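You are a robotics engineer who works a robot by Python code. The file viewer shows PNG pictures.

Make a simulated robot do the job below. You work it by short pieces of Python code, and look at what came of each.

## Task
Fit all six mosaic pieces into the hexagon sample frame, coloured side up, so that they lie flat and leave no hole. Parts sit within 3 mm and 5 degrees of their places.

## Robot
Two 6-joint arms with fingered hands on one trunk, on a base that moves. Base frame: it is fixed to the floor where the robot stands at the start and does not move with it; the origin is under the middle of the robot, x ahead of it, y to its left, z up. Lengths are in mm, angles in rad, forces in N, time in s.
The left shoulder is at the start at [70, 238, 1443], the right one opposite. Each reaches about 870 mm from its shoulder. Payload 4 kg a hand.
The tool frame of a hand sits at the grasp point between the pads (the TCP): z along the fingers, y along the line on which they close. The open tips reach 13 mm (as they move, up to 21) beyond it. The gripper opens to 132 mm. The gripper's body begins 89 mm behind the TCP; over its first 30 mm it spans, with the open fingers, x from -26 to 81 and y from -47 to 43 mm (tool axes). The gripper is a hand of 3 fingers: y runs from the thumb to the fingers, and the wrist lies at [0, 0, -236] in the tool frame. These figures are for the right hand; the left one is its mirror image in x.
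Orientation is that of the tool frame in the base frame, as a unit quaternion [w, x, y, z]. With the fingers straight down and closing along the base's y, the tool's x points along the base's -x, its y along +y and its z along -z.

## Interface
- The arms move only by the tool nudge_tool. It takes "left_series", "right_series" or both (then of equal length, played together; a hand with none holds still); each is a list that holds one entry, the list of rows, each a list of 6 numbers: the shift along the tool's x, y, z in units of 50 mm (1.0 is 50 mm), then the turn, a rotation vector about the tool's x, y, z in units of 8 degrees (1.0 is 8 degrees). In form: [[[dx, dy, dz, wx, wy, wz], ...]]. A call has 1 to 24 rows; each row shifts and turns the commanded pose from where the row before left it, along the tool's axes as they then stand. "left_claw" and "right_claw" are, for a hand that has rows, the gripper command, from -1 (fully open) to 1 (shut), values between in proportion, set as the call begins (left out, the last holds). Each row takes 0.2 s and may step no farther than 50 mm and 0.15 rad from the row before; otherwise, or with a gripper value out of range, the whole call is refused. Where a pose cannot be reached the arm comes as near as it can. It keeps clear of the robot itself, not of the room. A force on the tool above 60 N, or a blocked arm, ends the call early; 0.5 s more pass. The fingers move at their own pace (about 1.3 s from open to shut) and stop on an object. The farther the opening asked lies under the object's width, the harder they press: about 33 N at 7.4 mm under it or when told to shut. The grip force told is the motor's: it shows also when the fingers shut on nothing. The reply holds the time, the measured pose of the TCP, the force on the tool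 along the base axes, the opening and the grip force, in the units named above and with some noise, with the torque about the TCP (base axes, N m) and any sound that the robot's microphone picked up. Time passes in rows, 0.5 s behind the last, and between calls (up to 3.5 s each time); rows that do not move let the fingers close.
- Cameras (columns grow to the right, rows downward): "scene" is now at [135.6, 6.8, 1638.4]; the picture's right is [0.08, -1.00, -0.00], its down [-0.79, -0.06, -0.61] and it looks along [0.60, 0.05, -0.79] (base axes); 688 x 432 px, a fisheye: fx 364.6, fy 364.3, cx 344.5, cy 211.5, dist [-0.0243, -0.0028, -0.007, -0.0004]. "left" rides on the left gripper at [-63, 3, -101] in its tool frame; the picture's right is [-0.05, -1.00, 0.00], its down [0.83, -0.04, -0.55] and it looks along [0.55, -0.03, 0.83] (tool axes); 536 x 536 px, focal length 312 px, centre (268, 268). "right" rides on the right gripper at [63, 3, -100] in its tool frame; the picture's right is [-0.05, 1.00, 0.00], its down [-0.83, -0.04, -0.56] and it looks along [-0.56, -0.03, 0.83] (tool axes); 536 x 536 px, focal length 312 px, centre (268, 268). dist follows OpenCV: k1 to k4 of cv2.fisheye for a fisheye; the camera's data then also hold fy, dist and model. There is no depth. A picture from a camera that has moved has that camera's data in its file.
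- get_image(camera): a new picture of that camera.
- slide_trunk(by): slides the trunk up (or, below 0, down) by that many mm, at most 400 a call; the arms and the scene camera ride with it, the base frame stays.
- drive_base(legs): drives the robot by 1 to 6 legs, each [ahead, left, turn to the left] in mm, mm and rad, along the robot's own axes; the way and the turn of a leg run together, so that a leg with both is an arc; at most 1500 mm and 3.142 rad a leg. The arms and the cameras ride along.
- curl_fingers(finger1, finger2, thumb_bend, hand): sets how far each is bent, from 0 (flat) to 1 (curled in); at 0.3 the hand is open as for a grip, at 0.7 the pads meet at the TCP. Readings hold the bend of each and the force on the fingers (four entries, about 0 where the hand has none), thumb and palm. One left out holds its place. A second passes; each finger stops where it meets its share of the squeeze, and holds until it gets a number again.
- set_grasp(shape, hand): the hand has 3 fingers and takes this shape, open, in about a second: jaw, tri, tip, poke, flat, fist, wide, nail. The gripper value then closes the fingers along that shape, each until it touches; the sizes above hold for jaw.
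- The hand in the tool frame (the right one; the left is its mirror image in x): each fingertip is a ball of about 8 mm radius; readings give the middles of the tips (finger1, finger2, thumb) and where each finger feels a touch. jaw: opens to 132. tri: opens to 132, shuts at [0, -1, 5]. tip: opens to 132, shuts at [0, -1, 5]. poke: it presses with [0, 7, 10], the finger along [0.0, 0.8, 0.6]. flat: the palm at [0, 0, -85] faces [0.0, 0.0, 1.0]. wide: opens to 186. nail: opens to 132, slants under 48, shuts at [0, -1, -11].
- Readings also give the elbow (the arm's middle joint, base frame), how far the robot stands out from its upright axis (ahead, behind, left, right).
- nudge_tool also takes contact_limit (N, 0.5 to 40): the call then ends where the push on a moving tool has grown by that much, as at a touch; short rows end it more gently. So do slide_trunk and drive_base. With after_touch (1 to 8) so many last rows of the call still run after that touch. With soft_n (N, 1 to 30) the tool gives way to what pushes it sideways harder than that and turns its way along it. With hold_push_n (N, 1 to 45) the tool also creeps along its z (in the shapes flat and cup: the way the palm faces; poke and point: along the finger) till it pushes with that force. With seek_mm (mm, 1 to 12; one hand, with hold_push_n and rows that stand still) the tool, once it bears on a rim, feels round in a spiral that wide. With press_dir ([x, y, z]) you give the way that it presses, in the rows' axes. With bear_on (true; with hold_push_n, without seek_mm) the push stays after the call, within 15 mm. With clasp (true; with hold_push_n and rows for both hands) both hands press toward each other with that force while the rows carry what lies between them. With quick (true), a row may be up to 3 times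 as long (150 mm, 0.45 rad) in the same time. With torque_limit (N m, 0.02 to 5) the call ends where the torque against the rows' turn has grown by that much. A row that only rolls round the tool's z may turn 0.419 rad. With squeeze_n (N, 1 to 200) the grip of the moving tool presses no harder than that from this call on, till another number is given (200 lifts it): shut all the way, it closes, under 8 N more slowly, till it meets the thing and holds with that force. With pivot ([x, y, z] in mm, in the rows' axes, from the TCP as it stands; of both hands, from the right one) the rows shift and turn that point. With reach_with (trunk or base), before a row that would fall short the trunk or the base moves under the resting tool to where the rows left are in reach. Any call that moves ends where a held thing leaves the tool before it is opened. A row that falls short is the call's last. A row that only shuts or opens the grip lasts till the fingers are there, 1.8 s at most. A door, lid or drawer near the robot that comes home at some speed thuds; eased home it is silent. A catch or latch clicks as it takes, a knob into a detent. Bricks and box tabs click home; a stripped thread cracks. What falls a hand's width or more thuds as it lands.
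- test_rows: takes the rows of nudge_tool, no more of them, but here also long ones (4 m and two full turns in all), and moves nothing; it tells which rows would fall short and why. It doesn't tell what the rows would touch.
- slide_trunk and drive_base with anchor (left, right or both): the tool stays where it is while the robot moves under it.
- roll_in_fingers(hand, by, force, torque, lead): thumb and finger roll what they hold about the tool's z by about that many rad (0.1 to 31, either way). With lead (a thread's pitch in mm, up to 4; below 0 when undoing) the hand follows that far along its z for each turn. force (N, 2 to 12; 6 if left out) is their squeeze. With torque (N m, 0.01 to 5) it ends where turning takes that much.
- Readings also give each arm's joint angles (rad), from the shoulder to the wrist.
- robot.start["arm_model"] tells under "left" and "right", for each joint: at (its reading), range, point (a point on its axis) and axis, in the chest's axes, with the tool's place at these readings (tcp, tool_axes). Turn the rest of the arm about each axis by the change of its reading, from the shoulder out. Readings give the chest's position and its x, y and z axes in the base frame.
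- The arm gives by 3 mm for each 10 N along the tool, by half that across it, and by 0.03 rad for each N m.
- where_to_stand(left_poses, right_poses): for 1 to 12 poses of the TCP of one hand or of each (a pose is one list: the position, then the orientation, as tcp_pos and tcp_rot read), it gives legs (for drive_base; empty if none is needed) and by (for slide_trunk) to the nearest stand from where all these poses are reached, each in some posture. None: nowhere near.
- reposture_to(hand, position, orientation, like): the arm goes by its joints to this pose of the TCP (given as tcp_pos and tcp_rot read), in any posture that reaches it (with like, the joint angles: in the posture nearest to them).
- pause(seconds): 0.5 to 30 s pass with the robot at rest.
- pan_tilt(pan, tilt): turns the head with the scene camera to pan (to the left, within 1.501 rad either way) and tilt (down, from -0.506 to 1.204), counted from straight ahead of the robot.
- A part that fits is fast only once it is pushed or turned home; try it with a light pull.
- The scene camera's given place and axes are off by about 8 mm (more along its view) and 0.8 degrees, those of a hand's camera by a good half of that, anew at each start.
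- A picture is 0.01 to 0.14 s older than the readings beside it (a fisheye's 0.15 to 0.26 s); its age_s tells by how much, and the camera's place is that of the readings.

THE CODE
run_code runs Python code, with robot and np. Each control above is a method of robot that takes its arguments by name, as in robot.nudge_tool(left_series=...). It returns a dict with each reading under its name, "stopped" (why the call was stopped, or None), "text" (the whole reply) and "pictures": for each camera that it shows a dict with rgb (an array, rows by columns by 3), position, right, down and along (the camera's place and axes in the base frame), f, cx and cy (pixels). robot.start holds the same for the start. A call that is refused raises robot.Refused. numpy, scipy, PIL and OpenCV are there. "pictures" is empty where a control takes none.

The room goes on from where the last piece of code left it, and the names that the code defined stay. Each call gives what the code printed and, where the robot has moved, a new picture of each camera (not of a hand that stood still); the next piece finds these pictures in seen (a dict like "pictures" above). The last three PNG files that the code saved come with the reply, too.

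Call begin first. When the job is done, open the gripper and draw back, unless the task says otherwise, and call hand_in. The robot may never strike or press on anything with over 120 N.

Request:
begin()

```text
The code runs in /workdir/runs/start0.
time: 0.0
left_tcp_pos: [488.6, 255.7, 985.4]
left_tcp_rot: [-0.001, -0.001, 1.0, 0.0]
left_contact_force: [0.2, 0.1, -0.8]
left_ft_torque: [-0.01, 0.01, 0.02]
left_gripper_width: 131.8
left_grasp_force: 0.1
left_shape: jaw
left_bend: [0.3, 0.3, 0.3]
left_finger forces: [0.1, 0.0, 0.1, 0.1, 0.1, 0.0]
left_fingertips: [[-11.9, 74.6, 4.5], [12.1, 73.9, 4.8], [-0.8, -75.0, 3.8]]
left_joint angles: [0.257, 0.058, 0.0, 1.676, 0.059, -1.93, 1.578]
left_elbow: [179.4, 254.4, 1141.6]
right_tcp_pos: [612.4, -206.5, 1092.2]
right_tcp_rot: [-0.001, 0.0, 1.0, 0.0]
right_contact_force: [-1.5, 0.7, -0.2]
right_ft_torque: [0.01, 0.0, 0.02]
right_gripper_width: 131.9
right_grasp_force: 0.1
right_shape: jaw
right_bend: [0.3, 0.3, 0.3]
right_finger forces: [0.1, 0.0, 0.0, 0.0, 0.0, 0.0]
right_fingertips: [[12.5, 73.6, 5.4], [-11.8, 74.4, 5.1], [-0.3, -74.6, 3.9]]
right_joint angles: [0.744, -0.068, 0.0, 1.253, -0.056, -1.995, -1.548]
right_elbow: [311.3, -218.5, 1225.8]
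trunk travel left (down, up): [-888.0, 52.0]
robot x, y, heading: [-0.8, -0.6, 0.0]
stands out: [651.0, 235.0, 339.0, 296.0]
chest position: [4.8, 0.1, 1441.5]
chest axes: [[1.0, 0.0, -0.0029], [0.0, 1.0, -0.0002], [0.0029, 0.0002, 1.0]]
head pan, tilt: [0.082, 0.916]
at 0 s; pictures: scene, right, left
```

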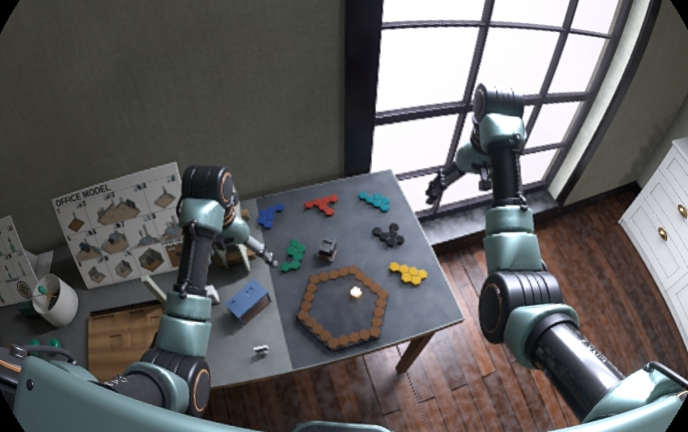

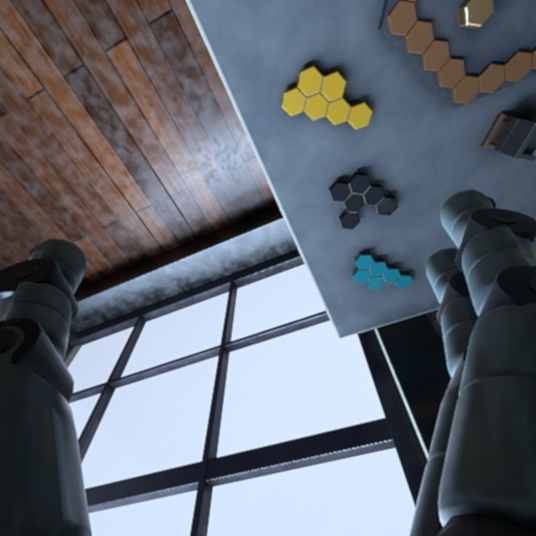

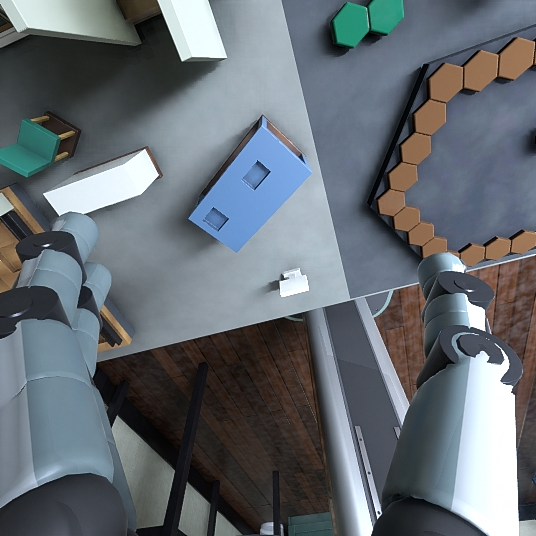

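```python
import numpy as np, cv2, json
from PIL import Image
print(robot.start.keys())
for k,v in robot.start.items():
    if k not in('pictures','text'): print(k, v)
for c,p in robot.start['pictures'].items():
    print(c,{k:(v if k!='rgb' else v.shape) for k,v in p.items()})
im=robot.start['pictures']['scene']['rgb']
Image.fromarray(im[150:390,220:480]).resize((1040,960),Image.LANCZOS).save('a.png')
```

```text
dict_keys(['stopped', 'text', 'time', 'left_tcp_pos', 'left_tcp_rot', 'left_contact_force', 'left_ft_torque', 'left_gripper_width', 'left_grasp_force', 'left_shape', 'left_bend', 'left_finger forces', 'left_fingertips', 'left_joint angles', 'left_elbow', 'right_tcp_pos', 'right_tcp_rot', 'right_contact_force', 'right_ft_torque', 'right_gripper_width', 'right_grasp_force', 'right_shape', 'right_bend', 'right_finger forces', 'right_fingertips', 'right_joint angles', 'right_elbow', 'trunk travel left (down, up)', 'robot x, y, heading', 'stands out', 'chest position', 'chest axes', 'head pan, tilt', 'pictures', 'arm_model'])
stopped None
time 0.0
left_tcp_pos [488.6, 255.7, 985.4]
left_tcp_rot [-0.001, -0.001, 1.0, 0.0]
left_contact_force [0.2, 0.1, -0.8]
left_ft_torque [-0.01, 0.01, 0.02]
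left_gripper_width 131.8
left_grasp_force 0.1
left_shape jaw
left_bend [0.3, 0.3, 0.3]
left_finger forces [0.1, 0.0, 0.1, 0.1, 0.1, 0.0]
left_fingertips [[-11.9, 74.6, 4.5], [12.1, 73.9, 4.8], [-0.8, -75.0, 3.8]]
left_joint angles [0.257, 0.058, 0.0, 1.676, 0.059, -1.93, 1.578]
left_elbow [179.4, 254.4, 1141.6]
right_tcp_pos [612.4, -206.5, 1092.2]
right_tcp_rot [-0.001, 0.0, 1.0, 0.0]
right_contact_force [-1.5, 0.7, -0.2]
right_ft_torque [0.01, 0.0, 0.02]
right_gripper_width 131.9
right_grasp_force 0.1
right_shape jaw
right_bend [0.3, 0.3, 0.3]
right_finger forces [0.1, 0.0, 0.0, 0.0, 0.0, 0.0]
right_fingertips [[12.5, 73.6, 5.4], [-11.8, 74.4, 5.1], [-0.3, -74.6, 3.9]]
right_joint angles [0.744, -0.068, 0.0, 1.253, -0.056, -1.995, -1.548]
right_elbow [311.3, -218.5, 1225.8]
trunk travel left (down, up) [-888.0, 52.0]
robot x, y, heading [-0.8, -0.6, 0.0]
stands out [651.0, 235.0, 339.0, 296.0]
chest position [4.8, 0.1, 1441.5]
chest axes [[1.0, 0.0, -0.0029], [0.0, 1.0, -0.0002], [0.0029, 0.0002, 1.0]]
head pan, tilt [0.082, 0.916]
arm_model {'left': {'at': [0.25621, 0.0569, 0.0, 1.67552, 0.05882, -1.92964, 1.57708], 'range': [[-1.15192, 2.96706], [-0.40143, 2.56563], [0.0, 0.0], [0.03491, 2.51327], [-2.86234, 2.86234], [-2.00713, 2.00713], [-3.00197, 3.00197]], 'point': [[65.8, 167.6, 0.7], [65.8, 237.4, 0.7], [90.4, 242.9, -92.1], [176.7, 255.7, -301.0], [281.7, 256.8, -293.0], [482.2, 255.5, -216.7], [482.4, 255.5, -271.7]], 'axis': [[0.0, -1.0, -0.0002], [0.9666, 0.0, 0.2563], [0.0, 0.0, 0.0], [0.0146, -0.9984, -0.0552], [-0.9346, 0.006, -0.3558], [-0.0064, -1.0, -0.0002], [-0.0049, -0.0002, 1.0]], 'slides': [False, False, False, False, False, False, False], 'tcp': [483.3, 255.5, -453.0], 'tool_axes': [[-1.0, 0.0, -0.0049], [0.0, 1.0, 0.0002], [0.0049, 0.0002, -1.0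]]}, 'right': {'at': [0.74421, -0.06807, 0.0, 1.25227, -0.05515, -1.99509, -1.54758], 'range': [[-1.15192, 2.96706], [-0.40143, 2.56563], [0.0, 0.0], [0.03491, 2.51327], [-2.86234, 2.86234], [-2.00713, 2.00713], [-3.00197, 3.00197]], 'point': [[65.8, -168.1, 0.6], [65.8, -237.9, 0.6], [131.0, -231.4, -69.8], [305.0, -216.1, -213.7], [409.2, -212.0, -198.9], [604.2, -207.5, -109.6], [604.5, -207.4, -164.6]], 'axis': [[0.0, -1.0, -0.0002], [-0.7337, 0.0001, -0.6795], [0.0, 0.0, 0.0], [0.0462, -0.9977, -0.0501], [0.9091, 0.0212, 0.4161], [0.0233, -0.9997, 0.0], [0.0049, 0.0001, -1.0]], 'slides': [False, False, False, False, False, False, False], 'tcp': [605.3, -207.4, -345.9], 'tool_axes': [[-1.0, -0.0002, -0.0049], [-0.0002, 1.0, 0.0001], [0.0049, 0.0001, -1.0]]}}
scene {'position': array([ 135.6,    6.8, 1638.4]), 'right': array([ 8.120e-02, -9.967e-01, -1.000e-04]), 'down': array([-0.7921, -0.0645, -0.6069]), 'along': array([ 0.6049,  0.0494, -0.7948]), 'f': 364.6, 'cx': 344.5, 'cy': 211.5, 'fy': 364.3, 'dist': array([-0.0243, -0.0028, -0.007 , -0.0004]), 'model': 'fisheye', 'age_s': 0.182, 'rgb': (432, 688, 3)}
right {'position': array([ 548.3, -203.7, 1192.4]), 'right': array([ 5.080e-02,  9.987e-01, -8.000e-04]), 'down': array([ 0.8308, -0.0418,  0.5551]), 'along': array([ 0.5543, -0.0289, -0.8318]), 'f': 311.5, 'cx': 268.0, 'cy': 268.0, 'age_s': 0.03, 'rgb': (536, 536, 3)}
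left {'position': array([ 550.5,  259.6, 1085.7]), 'right': array([ 5.170e-02, -9.986e-01,  6.000e-04]), 'down': array([-0.8302, -0.0427,  0.5558]), 'along': array([-0.5551, -0.0293, -0.8313]), 'f': 311.5, 'cx': 268.0, 'cy': 268.0, 'age_s': 0.041, 'rgb': (536, 536, 3)}
at 0 s; pictures: a.png
```

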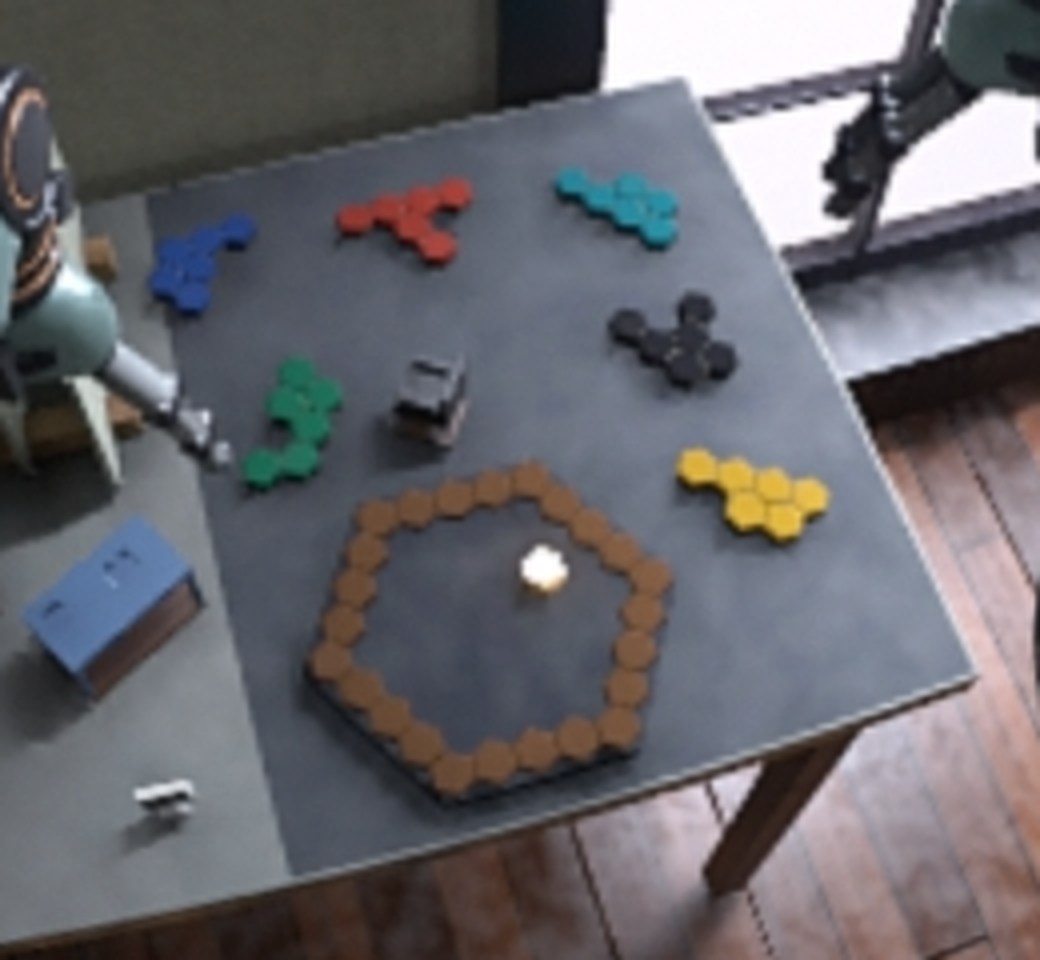

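```python
from scipy.spatial.transform import Rotation as Rot
def q2R(q): return Rot.from_quat([q[1],q[2],q[3],q[0]]).as_matrix()
def R2q(R):
    x,y,z,w=Rot.from_matrix(R).as_quat(); return [float(w),float(x),float(y),float(z)]
def camR(p): return np.array([p['right'],p['down'],p['along']],float).T
def ray(p,u,v):
    if p.get('model')=='fisheye':
        K=np.array([[p['f'],0,p['cx']],[0,p['fy'],p['cy']],[0,0,1.]])
        n=cv2.fisheye.undistortPoints(np.array([[[u,v]]],float),K,np.array(p['dist'],float))[0,0]
        d=np.array([n[0],n[1],1.])
    else: d=np.array([(u-p['cx'])/p['f'],(v-p['cy'])/p['f'],1.])
    d=camR(p)@d
    return d/np.linalg.norm(d)
def hit(p,u,v,z):
    d=ray(p,u,v); o=np.array(p['position'],float); return o+d*(z-o[2])/d[2]
def proj(p,P):
    P=np.atleast_2d(np.array(P,float)); c=(P-np.array(p['position']))@camR(p)
    if p.get('model')=='fisheye':
        r=np.hypot(c[:,0],c[:,1]); th=np.arctan2(r,c[:,2]); k=p['dist']
        td=th*(1+k[0]*th**2+k[1]*th**4+k[2]*th**6+k[3]*th**8); s=td/np.maximum(r,1e-9)
        return np.c_[p['f']*c[:,0]*s+p['cx'],p['fy']*c[:,1]*s+p['cy']]
    return np.c_[p['f']*c[:,0]/c[:,2]+p['cx'],p['f']*c[:,1]/c[:,2]+p['cy']]
def tri(obs):
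    A=np.zeros((3,3));b=np.zeros(3)
    for p,u,v in obs:
        d=ray(p,u,v);M=np.eye(3)-np.outer(d,d);A+=M;b+=M@np.array(p['position'])
    X=np.linalg.solve(A,b)
    return X,[float(np.linalg.norm(proj(p,X)[0]-[u,v]).round(1)) for p,u,v in obs]
np.set_printoptions(precision=2,suppress=True,linewidth=160)
P0=robot.start['pictures']
def s(u,v): return (P0['scene'],220+(u+.5)/4-.5,150+(v+.5)/4-.5)
print('green end',tri([s(262,467),(P0['left'],350,25)]))
print('frame corner',tri([s(377,516),(P0['left'],446,81)]))
print('frame corner',tri([s(328,660),(P0['left'],391,202)]))
print('yellow',tri([s(696,467),(P0['right'],360,115)]))
print('frame c',tri([s(650,578),(P0['right'],402,18)]))
print('tab corner',tri([s(686,80),(P0['right'],340,337)]))
for n,(u,v) in dict(blue=(195,265),red=(410,215),teal=(625,205),black=(680,345),yellow=(760,495),green=(300,420),thing=(430,420),frame=(490,630),peg=(543,570),c1=(686,80),c2=(975,678),e=(290,875),e2=(0,945),e3=(150,195)).items():
    print(n,hit(*s(u,v),800))
```

```text
green end (array([575.55, 200.49, 804.25]), [0.8, 3.4])
frame corner (array([545.66, 120.15, 806.38]), [0.9, 3.8])
frame corner (array([445.44, 137.15, 806.79]), [0.3, 0.8])
yellow (array([612.96, -91.05, 774.59]), [2.0, 4.4])
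frame c (array([522.7 , -61.57, 787.43]), [2.1, 5.3])
tab corner (array([1012.89,  -82.79,  746.83]), [1.3, 2.4])
blue [739.71 278.58 800.  ]
red [798.39 127.1  800.  ]
teal [820.81 -30.68 800.  ]
black [699.05 -72.64 800.  ]
yellow [ 584.68 -127.14  800.  ]
green [617.66 180.41 800.  ]
thing [625.54  93.34 800.  ]
frame [477.86  40.66 800.  ]
peg [521.57  10.93 800.  ]
c1 [954.46 -76.46 800.  ]
c2 [ 459.5  -265.46  800.  ]
e [309.46 142.35 800.  ]
e2 [238.06 308.33 800.  ]
e3 [802.22 327.84 800.  ]
at 0 s; pictures: none, as the robot has not moved
```

```python
last=dict(robot.start)
def upd(r):
    global last
    for k,v in r.items():
        if k not in ('pictures',): last[k]=v
    return r
def pose(h): return np.array(last[h+'_tcp_pos'],float), q2R(last[h+'_tcp_rot'])
def rows_between(p0,R0,p1,R1,step=40,rstep=0.13,nmin=1):
    rv=Rot.from_matrix(R0.T@R1).as_rotvec()
    n=int(max(nmin,np.ceil(np.linalg.norm(p1-p0)/step),np.ceil(np.linalg.norm(rv)/rstep)))
    rows=[];R=R0.copy()
    for i in range(n):
        d=R.T@((p1-p0)/n)
        rows.append([float(x) for x in np.r_[d/50,rv/n/np.radians(8)]])
        R=R@Rot.from_rotvec(rv/n).as_matrix()
    return rows
def nudge(h,rows,claw=None,**kw):
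    a={h+'_series':[rows]}
    if claw is not None: a[h+'_claw']=float(claw)
    return upd(robot.nudge_tool(**a,**kw))
def test(h,p1,R1):
    p0,R0=pose(h)
    rows=rows_between(p0,R0,np.array(p1,float),R1)
    if len(rows)>24: rows=rows_between(p0,R0,np.array(p1,float),R1,step=1e4,rstep=10,nmin=24)
    r=robot.test_rows(**{h+'_series':[rows]})
    return r['text']
def move(h,p1,R1=None,step=40,rstep=0.13,claw=None,tail=0,**kw):
    p0,R0=pose(h)
    if R1 is None: R1=R0
    rows=rows_between(p0,R0,np.array(p1,float),R1,step,rstep)+[[0]*6]*tail
    while rows:
        r=nudge(h,rows[:24],claw,**kw); rows=rows[24:]
        if r['stopped']: print('STOPPED',r['stopped']); break
    return r
def Rdown(yaw=0,tilt=0):
    # yaw deg about base z; tilt deg: fingers lean toward (yawed) +x
    R=np.diag([-1.,1,-1])
    return Rot.from_euler('z',yaw,degrees=True).as_matrix()@Rot.from_euler('y',-tilt,degrees=True).as_matrix()@R
def st(h):
    p,R=pose(h)
    print(h,'p',p,'z',R[:,2].round(3),'yaw',round(np.degrees(np.arctan2(-R[0,1],R[1,1])),2),'F',last[h+'_contact_force'],'w',last[h+'_gripper_width'],'g',last[h+'_grasp_force'],'q',last[h+'_joint angles'])
print(Rdown(0,33))
print(test('left',[520,100,1000],Rdown(0,33)))
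print(test('left',[700,100,1000],Rdown(0,33)))
```

```text
[[-0.84  0.    0.54]
 [ 0.    1.    0.  ]
 [-0.54  0.   -0.84]]
left hand would fall short: row 3, 4, 5 (row 3: the arm would meet the robot's body; short by 31.0 mm and 0.105 rad; no clear posture reaches the last pose from here; it does with the base 0.0 mm ahead and -100.0 to the left; it does with the tool turned by [-0.436, 0.0, -0.279] rad about the base axes; with reach_with the robot looks for a place from which the rows are in reach)
left fingertips at the last pose, as now bent (base frame): [[532.0, 174.0, 1004.0], [512.0, 174.0, 991.0], [521.0, 25.0, 998.0]]
left hand would fall short: row 5, 6, 7 (row 5: the arm would meet the robot's body; short by 26.0 mm and 0.052 rad; the last pose is in reach with the trunk moved by -350.0 mm; with reach_with the robot looks for a place from which the rows are in reach)
left fingertips at the last pose, as now bent (base frame): [[712.0, 173.0, 1004.0], [692.0, 173.0, 991.0], [701.0, 24.0, 998.0]]
at 0 s; pictures: scene
```

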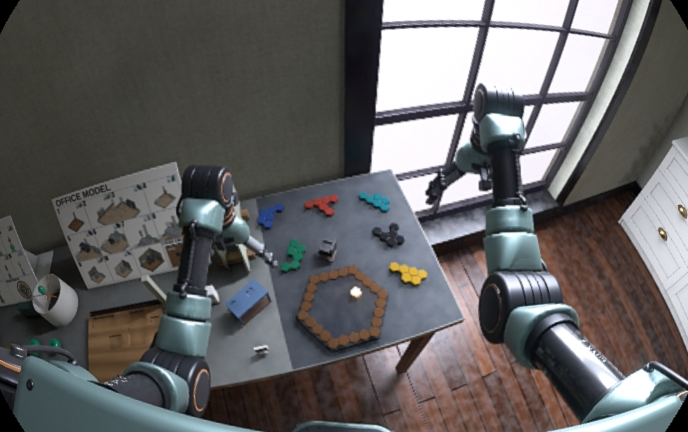

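```python
ims=[]
for pan,tilt in [(-0.9,1.1),(0,1.2),(0.9,1.1)]:
    r=upd(robot.pan_tilt(pan=pan,tilt=tilt))
    p=robot.get_image(camera='scene')
    print(p.keys())
    ims.append(p['pictures']['scene']['rgb'])
Image.fromarray(np.vstack(ims)).save('a.png')
r=upd(robot.pan_tilt(pan=0.08,tilt=0.916))
print(r['text'])
```

```text
dict_keys(['stopped', 'text', 'taken', 'pictures'])
dict_keys(['stopped', 'text', 'taken', 'pictures'])
dict_keys(['stopped', 'text', 'taken', 'pictures'])
time: 6.4
left_tcp_pos: [488.7, 255.8, 985.4]
left_tcp_rot: [-0.001, -0.001, 1.0, 0.0]
left_contact_force: [0.5, 0.3, 1.0]
left_ft_torque: [0.02, 0.01, 0.0]
left_gripper_width: 131.8
left_grasp_force: 0.0
left_shape: jaw
left_bend: [0.3, 0.3, 0.3]
left_finger forces: [0.1, 0.1, 0.0, 0.0, 0.0, 0.0]
left_fingertips: [[-11.9, 74.6, 4.5], [12.1, 73.9, 4.8], [-0.8, -75.0, 3.8]]
left_joint angles: [0.257, 0.058, 0.0, 1.674, 0.059, -1.93, 1.578]
left_elbow: [179.4, 254.4, 1141.6]
right_tcp_pos: [612.7, -206.4, 1092.1]
right_tcp_rot: [-0.001, 0.0, 1.0, 0.0]
right_contact_force: [-0.2, 1.0, 0.0]
right_ft_torque: [0.01, 0.0, 0.01]
right_gripper_width: 131.9
right_grasp_force: 0.1
right_shape: jaw
right_bend: [0.3, 0.3, 0.3]
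right_finger forces: [0.0, 0.0, 0.0, 0.0, 0.0, 0.0]
right_fingertips: [[12.5, 73.6, 5.4], [-11.8, 74.4, 5.1], [-0.3, -74.6, 3.9]]
right_joint angles: [0.745, -0.068, 0.0, 1.248, -0.056, -1.995, -1.548]
right_elbow: [311.3, -218.5, 1225.8]
trunk travel left (down, up): [-888.0, 52.0]
robot x, y, heading: [-0.8, -0.6, 0.0]
stands out: [652.0, 235.0, 339.0, 296.0]
chest position: [4.9, 0.1, 1441.5]
chest axes: [[1.0, 0.0, -0.0029], [0.0, 1.0, -0.0002], [0.0029, 0.0002, 1.0]]
head pan, tilt: [0.079, 0.915]
at 6 s; pictures: scene, a.png
```

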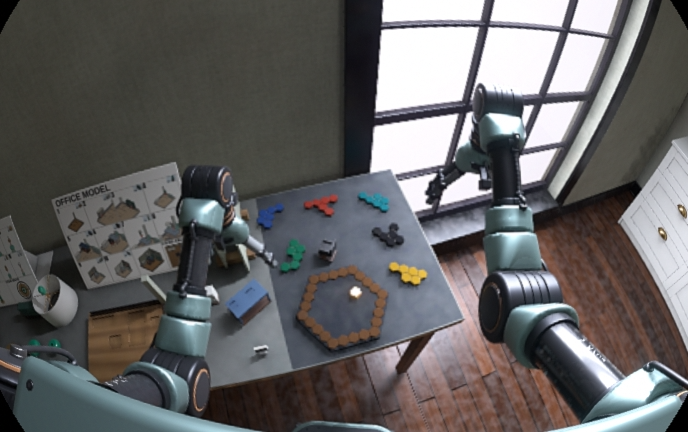

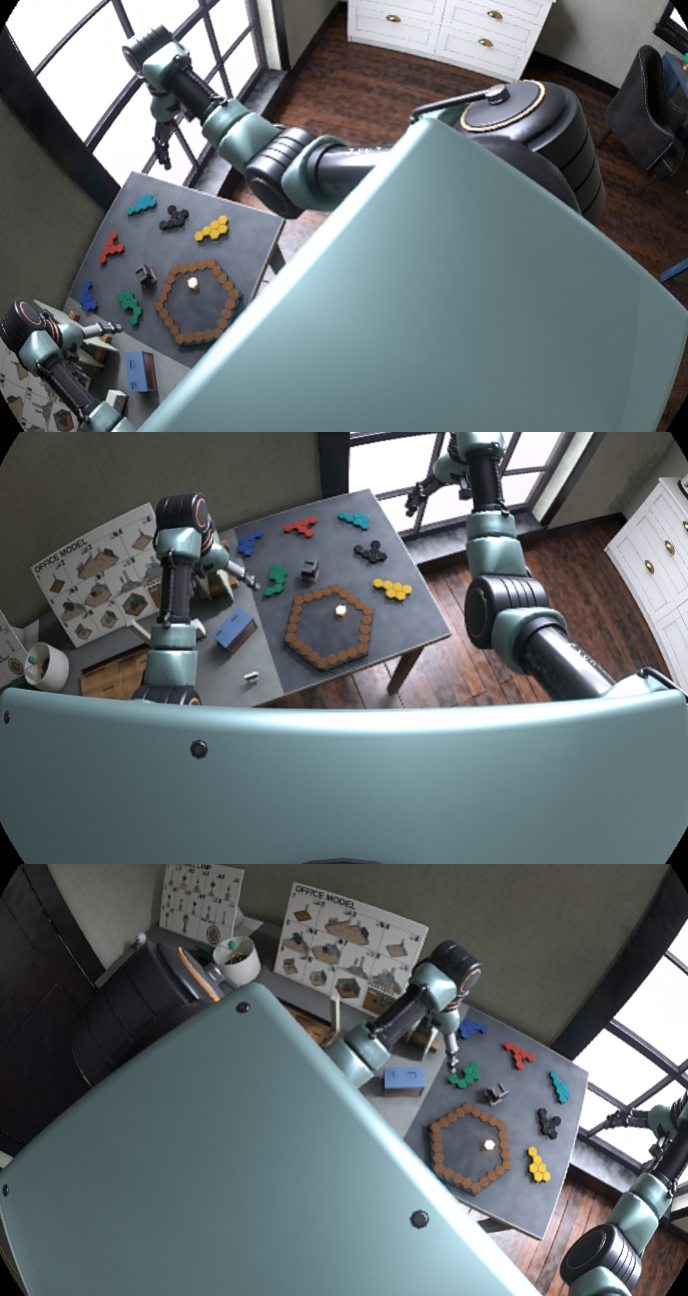

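```python
r=upd(robot.drive_base(legs=[[0,0,0.349],[30,-400,0]]))
print(r['stopped'],last['robot x, y, heading'],last['stands out']); st('left'); st('right')
```

```text
None [164.1, -374.3, 0.344] [651.0, 271.0, 341.0, 293.0]
left p [538.8  32.6 985. ] z [ 0. -0. -1.] yaw 19.58 F [1.0, 0.1, 0.1] w 131.8 g 0.1 q [0.257, 0.058, 0.0, 1.674, 0.059, -1.93, 1.578]
right p [ 808.7 -362.4 1092.1] z [-0. -0. -1.] yaw 19.56 F [-0.5, -1.2, -0.1] w 131.9 g 0.1 q [0.744, -0.068, 0.0, 1.253, -0.054, -1.997, -1.548]
at 10 s; pictures: scene, right, left
```

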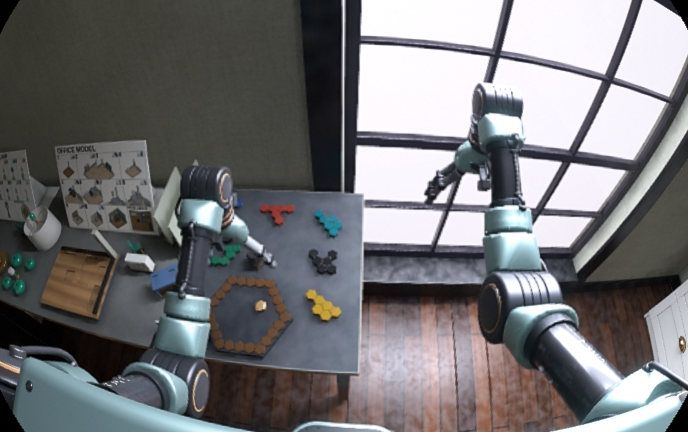

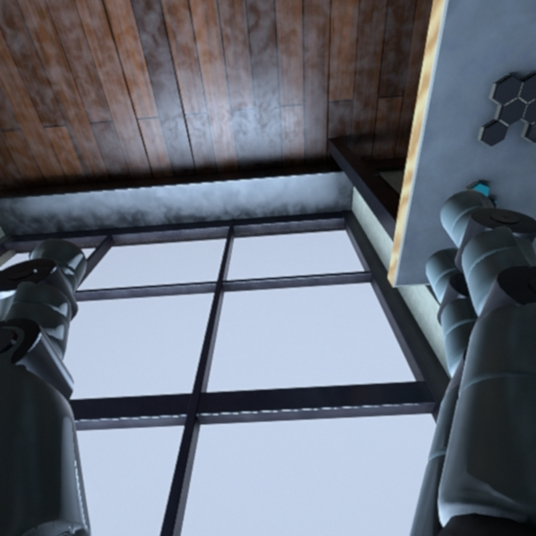

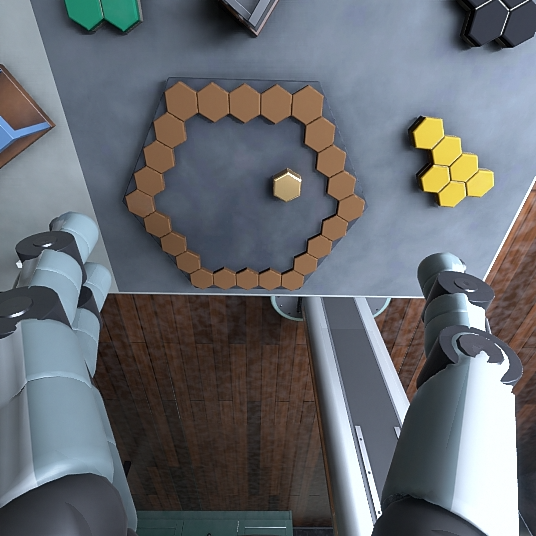

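```python
H=19.7
def uv2xy(u,v):
    a=np.radians(H); return np.array([u*np.cos(a)-v*np.sin(a),u*np.sin(a)+v*np.cos(a)])
def xy2uv(x,y):
    a=np.radians(H); return np.array([x*np.cos(a)+y*np.sin(a),-x*np.sin(a)+y*np.cos(a)])
print(xy2uv(538.8,32.6))
for u,v,z in [(520,-150,960),(650,-150,960),(700,-230,960),(700,-50,960)]:
    print(u,v,test('left',[*uv2xy(u,v),z],Rdown(H,33)))
```

```text
[ 518.25 -150.93]
520 -150 every row is in reach
left fingertips at the last pose, as now bent (base frame): [[528.0, 107.0, 964.0], [509.0, 100.0, 951.0], [568.0, -37.0, 958.0]]
650 -150 every row is in reach
left fingertips at the last pose, as now bent (base frame): [[650.0, 150.0, 964.0], [631.0, 144.0, 951.0], [690.0, 6.0, 958.0]]
700 -230 every row is in reach
left fingertips at the last pose, as now bent (base frame): [[724.0, 92.0, 964.0], [705.0, 85.0, 951.0], [764.0, -52.0, 958.0]]
700 -50 every row is in reach
left fingertips at the last pose, as now bent (base frame): [[664.0, 261.0, 964.0], [645.0, 255.0, 951.0], [704.0, 117.0, 958.0]]
at 10 s; pictures: scene
```

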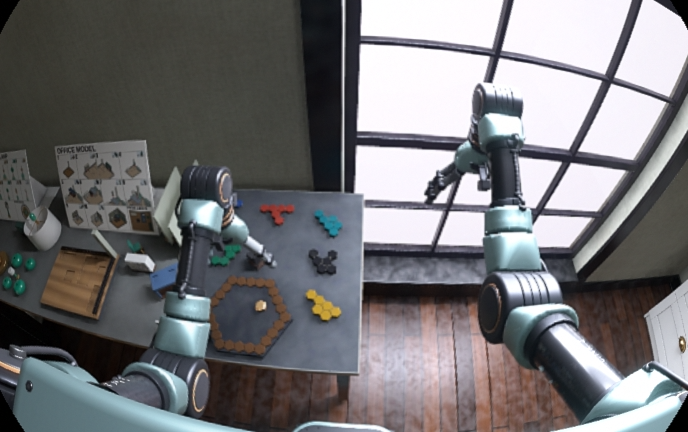

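```python
shots=[]
def snap(h='left',wait=0.5):
    if wait: upd(robot.pause(seconds=wait))
    p=dict(robot.get_image(camera=h)['pictures'][h])
    if h!='scene': p['tcp'],p['R']=pose(h)
    p['h']=h; p['base']=list(last['robot x, y, heading'])
    shots.append(p); return p
def save(p,name,scale=2,box=None):
    im=p['rgb'] if isinstance(p,dict) else p
    if box: im=im[box[1]:box[3],box[0]:box[2]]
    Image.fromarray(im).resize((int(im.shape[1]*scale),int(im.shape[0]*scale)),Image.BICUBIC).save(name)
snap()
for i,(u,v,z) in enumerate([(520,-150,960),(650,-150,960),(700,-230,960),(700,-80,960)]):
    move('left',[*uv2xy(u,v),z],Rdown(H,33)); p=snap(); st('left')
save(shots[2],'a.png');save(shots[3],'b.png');save(shots[4],'c.png')
```

```text
left p [538.8  35.2 961.1] z [ 0.51  0.18 -0.84] yaw 19.57 F [0.8, 0.0, 0.4] w 131.8 g 0.0 q [-0.175, 0.096, 0.0, 1.962, 0.075, -1.211, 1.609]
left p [660.8  76.  959.3] z [ 0.51  0.19 -0.84] yaw 19.98 F [0.7, -0.1, 0.2] w 131.8 g 0.1 q [0.222, 0.052, 0.0, 1.517, 0.047, -1.157, 1.576]
left p [737.9  18.6 961.1] z [ 0.51  0.18 -0.84] yaw 19.35 F [-1.6, 0.4, 0.1] w 131.8 g 0.1 q [0.4, -0.133, 0.0, 1.262, -0.148, -1.086, 1.616]
left p [684.8 162.6 960.8] z [ 0.51  0.18 -0.84] yaw 19.91 F [0.0, -0.1, -0.5] w 131.8 g 0.0 q [0.403, 0.208, 0.0, 1.241, 0.229, -1.073, 1.504]
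at 19 s; pictures: scene, left, a.png, b.png, c.png
```

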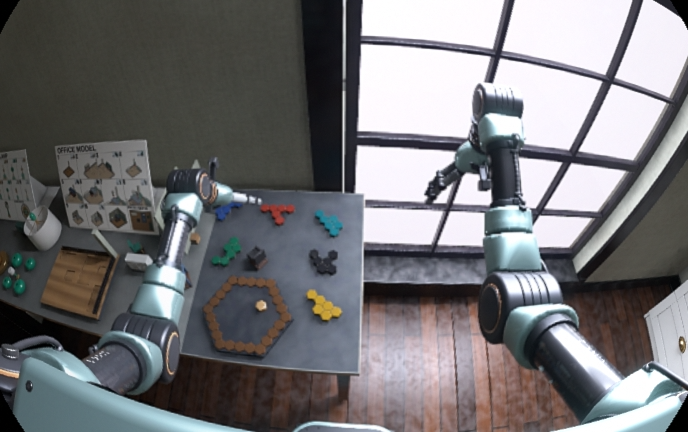

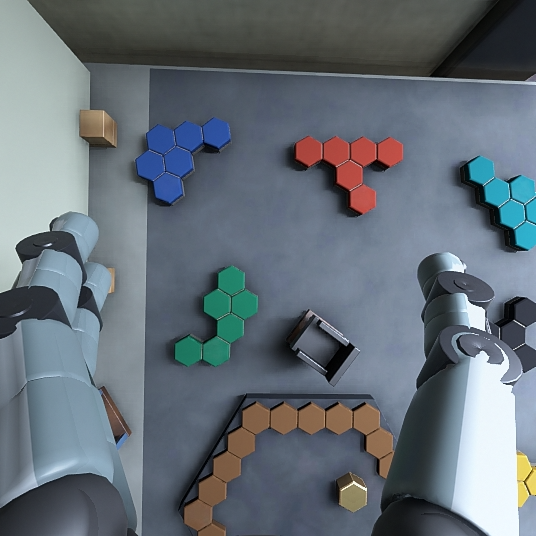

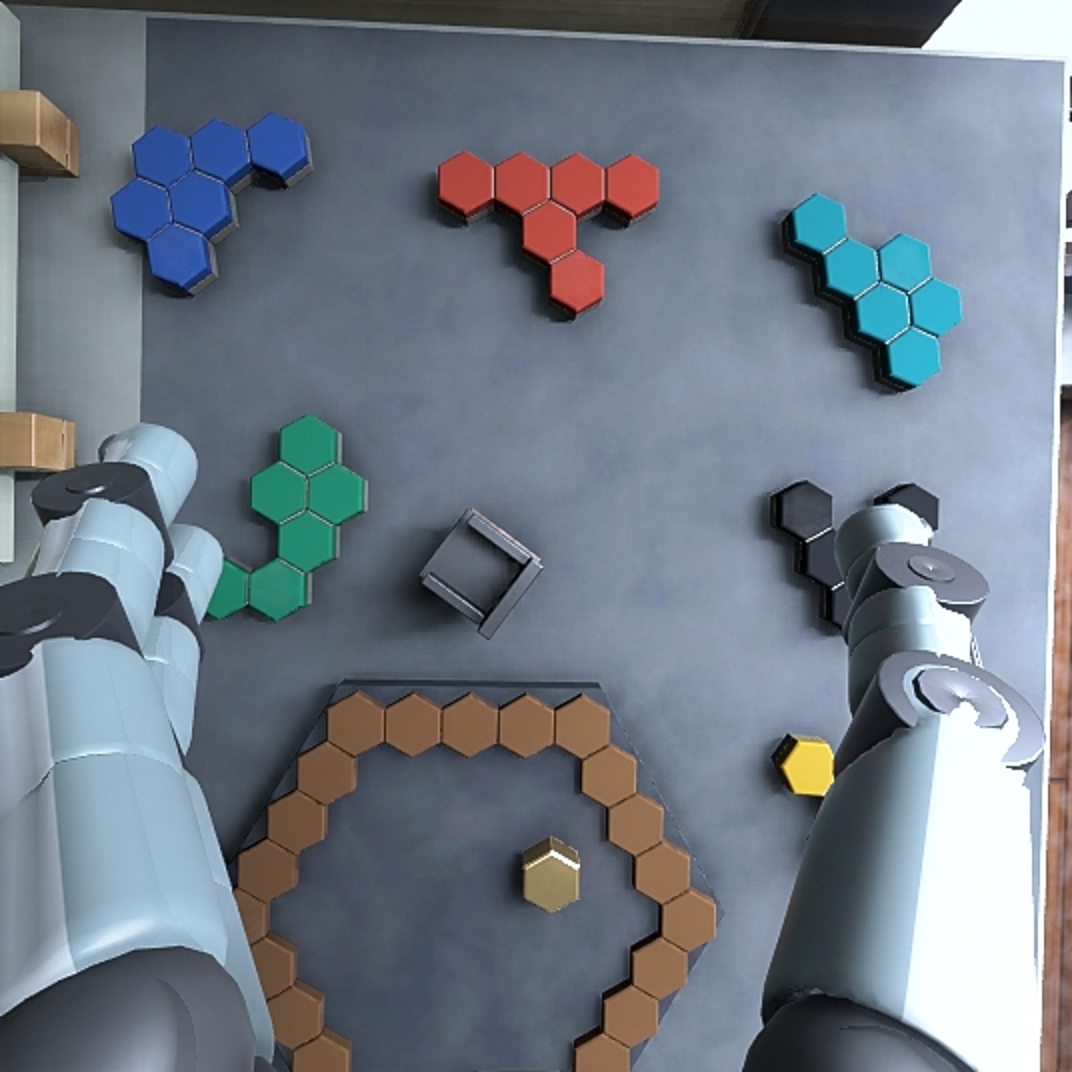

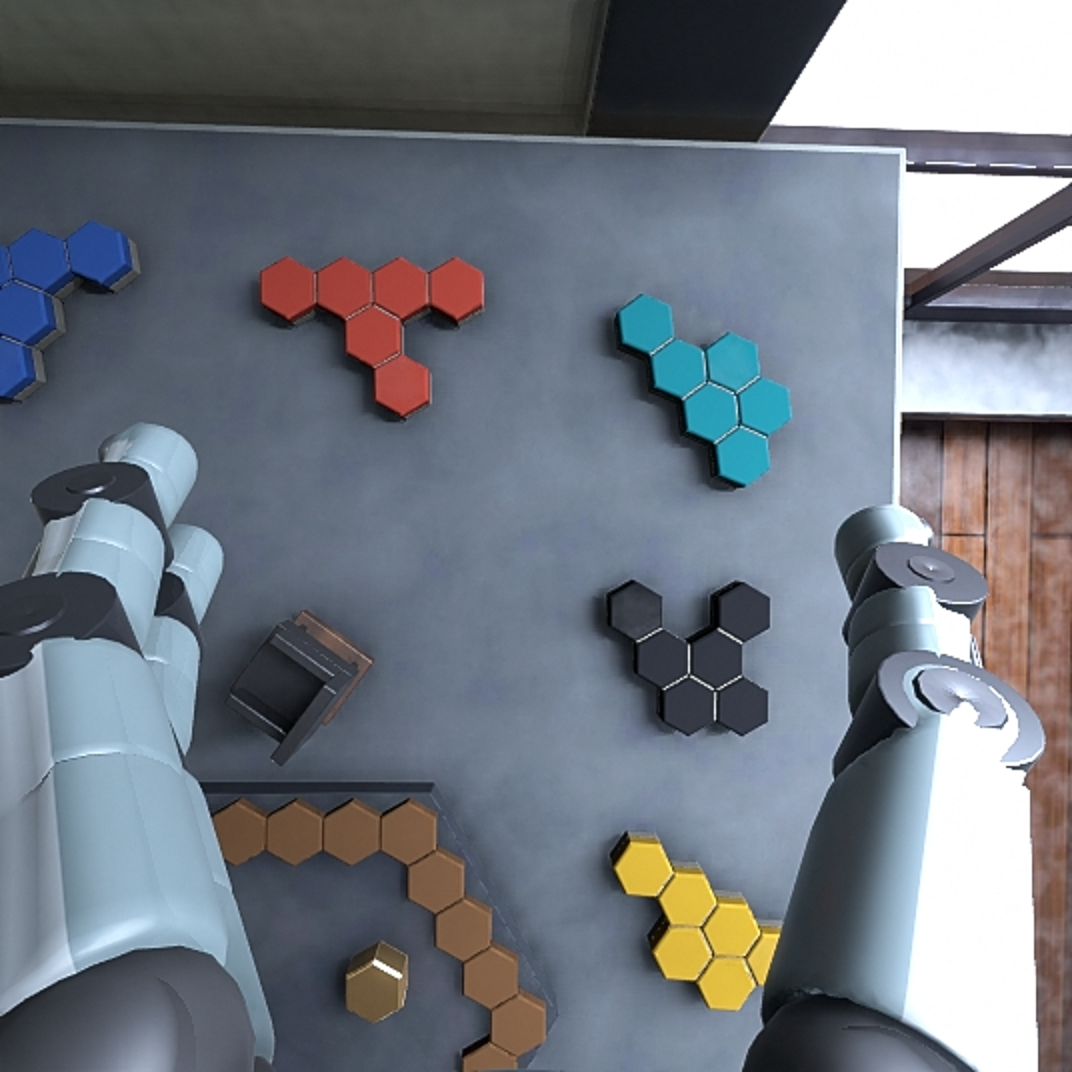

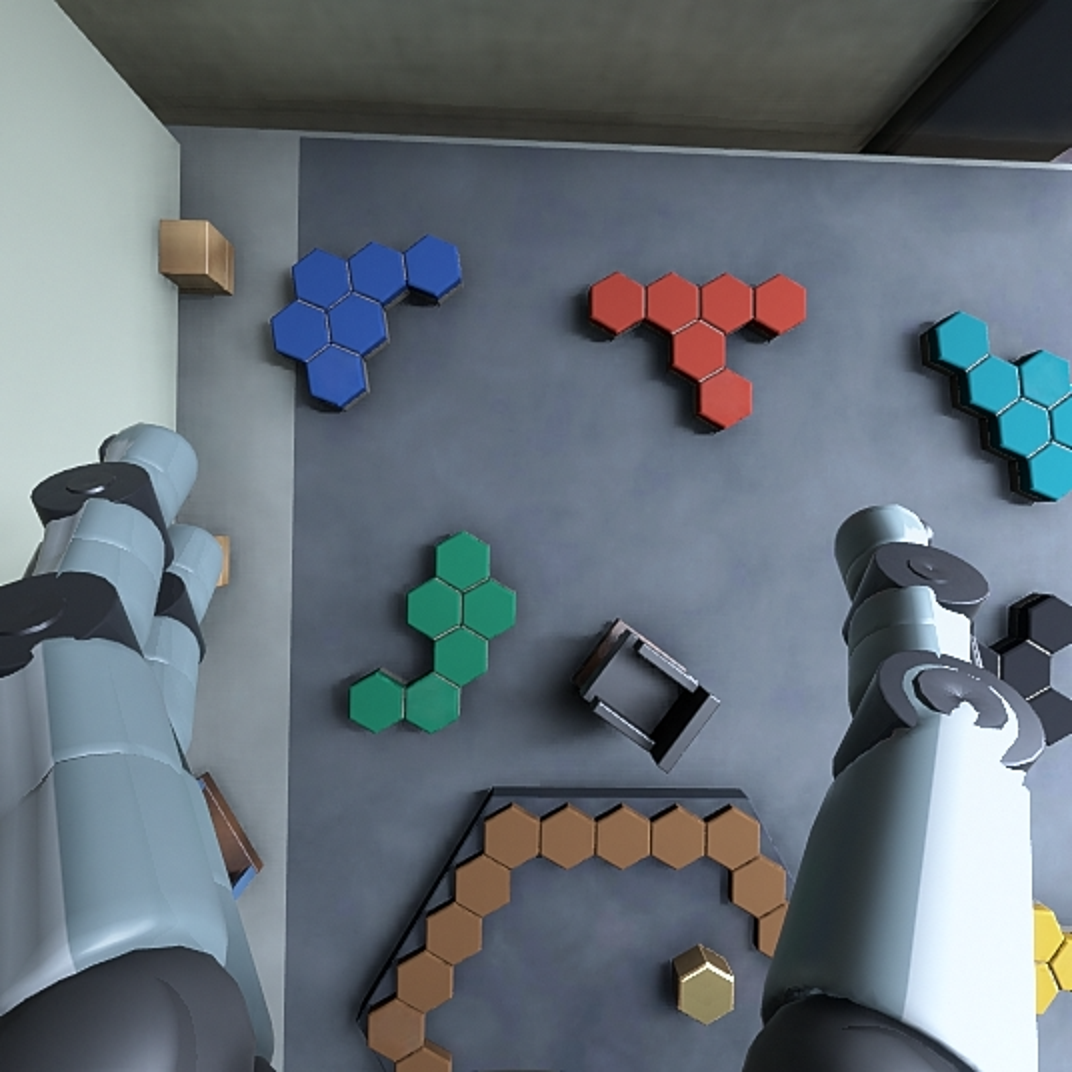

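```python
PC=dict(red=[(0,0),(1,0),(2,0),(3,0),(1,1),(1,2)],
teal=[(0,0),(0,1),(1,1),(0,2),(1,2),(0,3)],
black=[(0,0),(2,0),(0,1),(1,1),(0,2),(1,2)],
yellow=[(0,0),(0,1),(0,2),(0,3),(-1,2),(-1,3)],
blue=[(0,0),(1,0),(2,0),(-1,1),(0,1),(-1,2)],
green=[(0,0),(-1,1),(0,1),(-1,2),(-2,3),(-3,3)])
board={(q,r) for q in range(-3,4) for r in range(-3,4) if abs(q+r)<=3}-{(2,-1)}
def rot(c,k):
    for _ in range(k%6): c=(-c[1],c[0]+c[1])   # clockwise seen from above
    return c
def placements(cells,mir):
    out=[]
    for m in mir:
        cs=[(q+r,-r) if m else (q,r) for q,r in cells]
        for k in range(6):
            c2=[rot(c,k) for c in cs]
            for b in board:
                c3=[(q-c2[0][0]+b[0],r-c2[0][1]+b[1]) for q,r in c2]
                if all(c in board for c in c3): out.append((m,k,c3))
    return out
def solve(mirs):
    pl={n:placements(c,mirs.get(n,[0])) for n,c in PC.items()}
    sols=[]
    def rec(free,left,cur):
        if not left: sols.append(dict(cur)); return
        c=min(free)
        for n in left:
            for m,k,cs in pl[n]:
                if c in cs and all(x in free for x in cs):
                    cur[n]=(m,k,cs); rec(free-set(cs),left-{n},cur); del cur[n]
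    rec(set(board),set(PC),{}); return sols
def show(s):
    g={c:n for n,(m,k,cs) in s.items() for c in cs}
    L=dict(red='R',teal='T',black='K',yellow='Y',blue='B',green='G')
    for r in range(-3,4): print(' '*abs(r)+' '.join(L.get(g.get((q,r)),'*') for q in range(-3,4) if abs(q+r)<=3))
    print({n:v[:2] for n,v in s.items()})
S=solve({'black':[0,1]})
print(len(S))
for x in S: show(x)
save(shots[2],'a.png',5,(370,80,500,210)); save(shots[3],'b.png',6,(290,275,410,385))
```

```text
1
   T T B B
  T T B B B
 G T Y Y * B
G T Y Y Y Y R
 G G K R R R
  G G K K R
   K K K R
{'green': (0, 2), 'black': (0, 5), 'teal': (0, 4), 'yellow': (0, 2), 'red': (0, 2), 'blue': (0, 1)}
at 19 s; pictures: a.png, b.png
```

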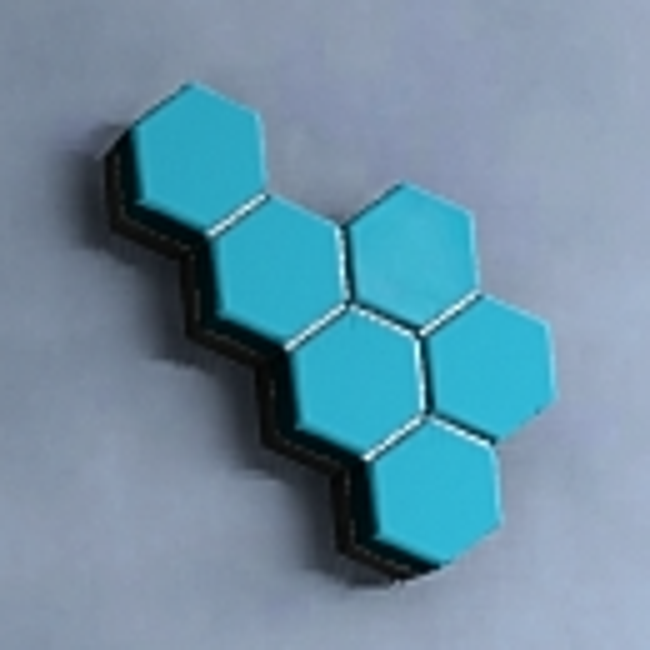

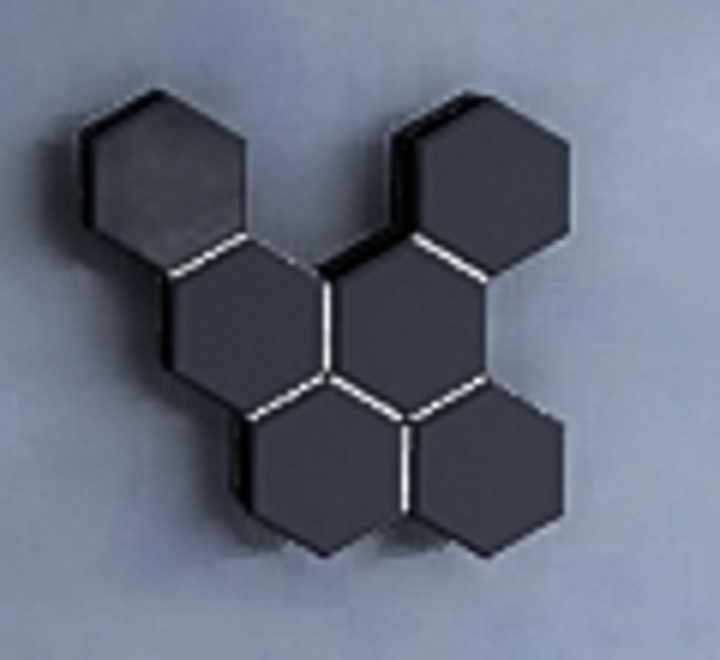

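```python
SOL=S[0]
def o(i,u,v): return (shots[i],(u+.5)/2-.5,(v+.5)/2-.5)
pts=dict(red0=[o(2,466,185),o(3,287,289),o(4,617,303)],red3=[o(2,632,187),o(3,457,289),o(4,780,304)],
 teal0=[o(2,819,222),o(3,644,322),o(4,961,340)],green0=[o(2,308,444),o(4,463,560)],
 fr0=[o(2,357,723),o(4,511,837)],fr4=[o(2,582,725),o(3,408,833),o(4,732,838)],peg=[o(2,551,881),o(3,374,990),o(4,706,993)],
 matcorner=[o(2,147,18),o(4,301,138)],tabcorner=[o(2,1064,62),o(3,903,152)],basec=[o(2,599,685),o(3,432,790),o(4,742,794)],blk=[o(2,804,508),o(3,634,608)])
for k,v in pts.items():
    X,e=tri(v); print(k,X,xy2uv(*X[:2]),e)
save(shots[1],'a.png');save(shots[0],'b.png',4,(110,60,380,310))
```

```text
red0 [796.46 161.72 786.31] [ 804.36 -116.23] [1.0, 0.6, 0.5]
red3 [827.22  89.97 784.47] [ 809.13 -194.14] [1.4, 0.8, 0.7]
teal0 [846.18   2.39 785.21] [ 797.46 -282.99] [1.0, 0.6, 0.7]
green0 [657.63 181.46 794.37] [680.3  -50.85] [0.3, 0.3]
fr0 [550.22 113.12 798.2 ] [556.14 -78.98] [0.0, 0.0]
fr4 [585.38  16.57 793.04] [ 556.71 -181.73] [1.6, 1.2, 0.4]
peg [517.8    4.38 800.78] [ 488.97 -170.42] [1.6, 0.9, 0.7]
matcorner [809.28 325.31 785.64] [871.57  33.46] [0.1, 0.1]
tabcorner [992.93 -92.41 755.81] [ 903.66 -421.71] [0.8, 0.8]
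basec [602.76  13.59 780.47] [ 572.06 -190.39] [1.7, 1.7, 0.3]
blk [719.41 -44.69 781.13] [ 662.24 -284.58] [0.8, 0.8]
at 19 s; pictures: a.png, b.png
```

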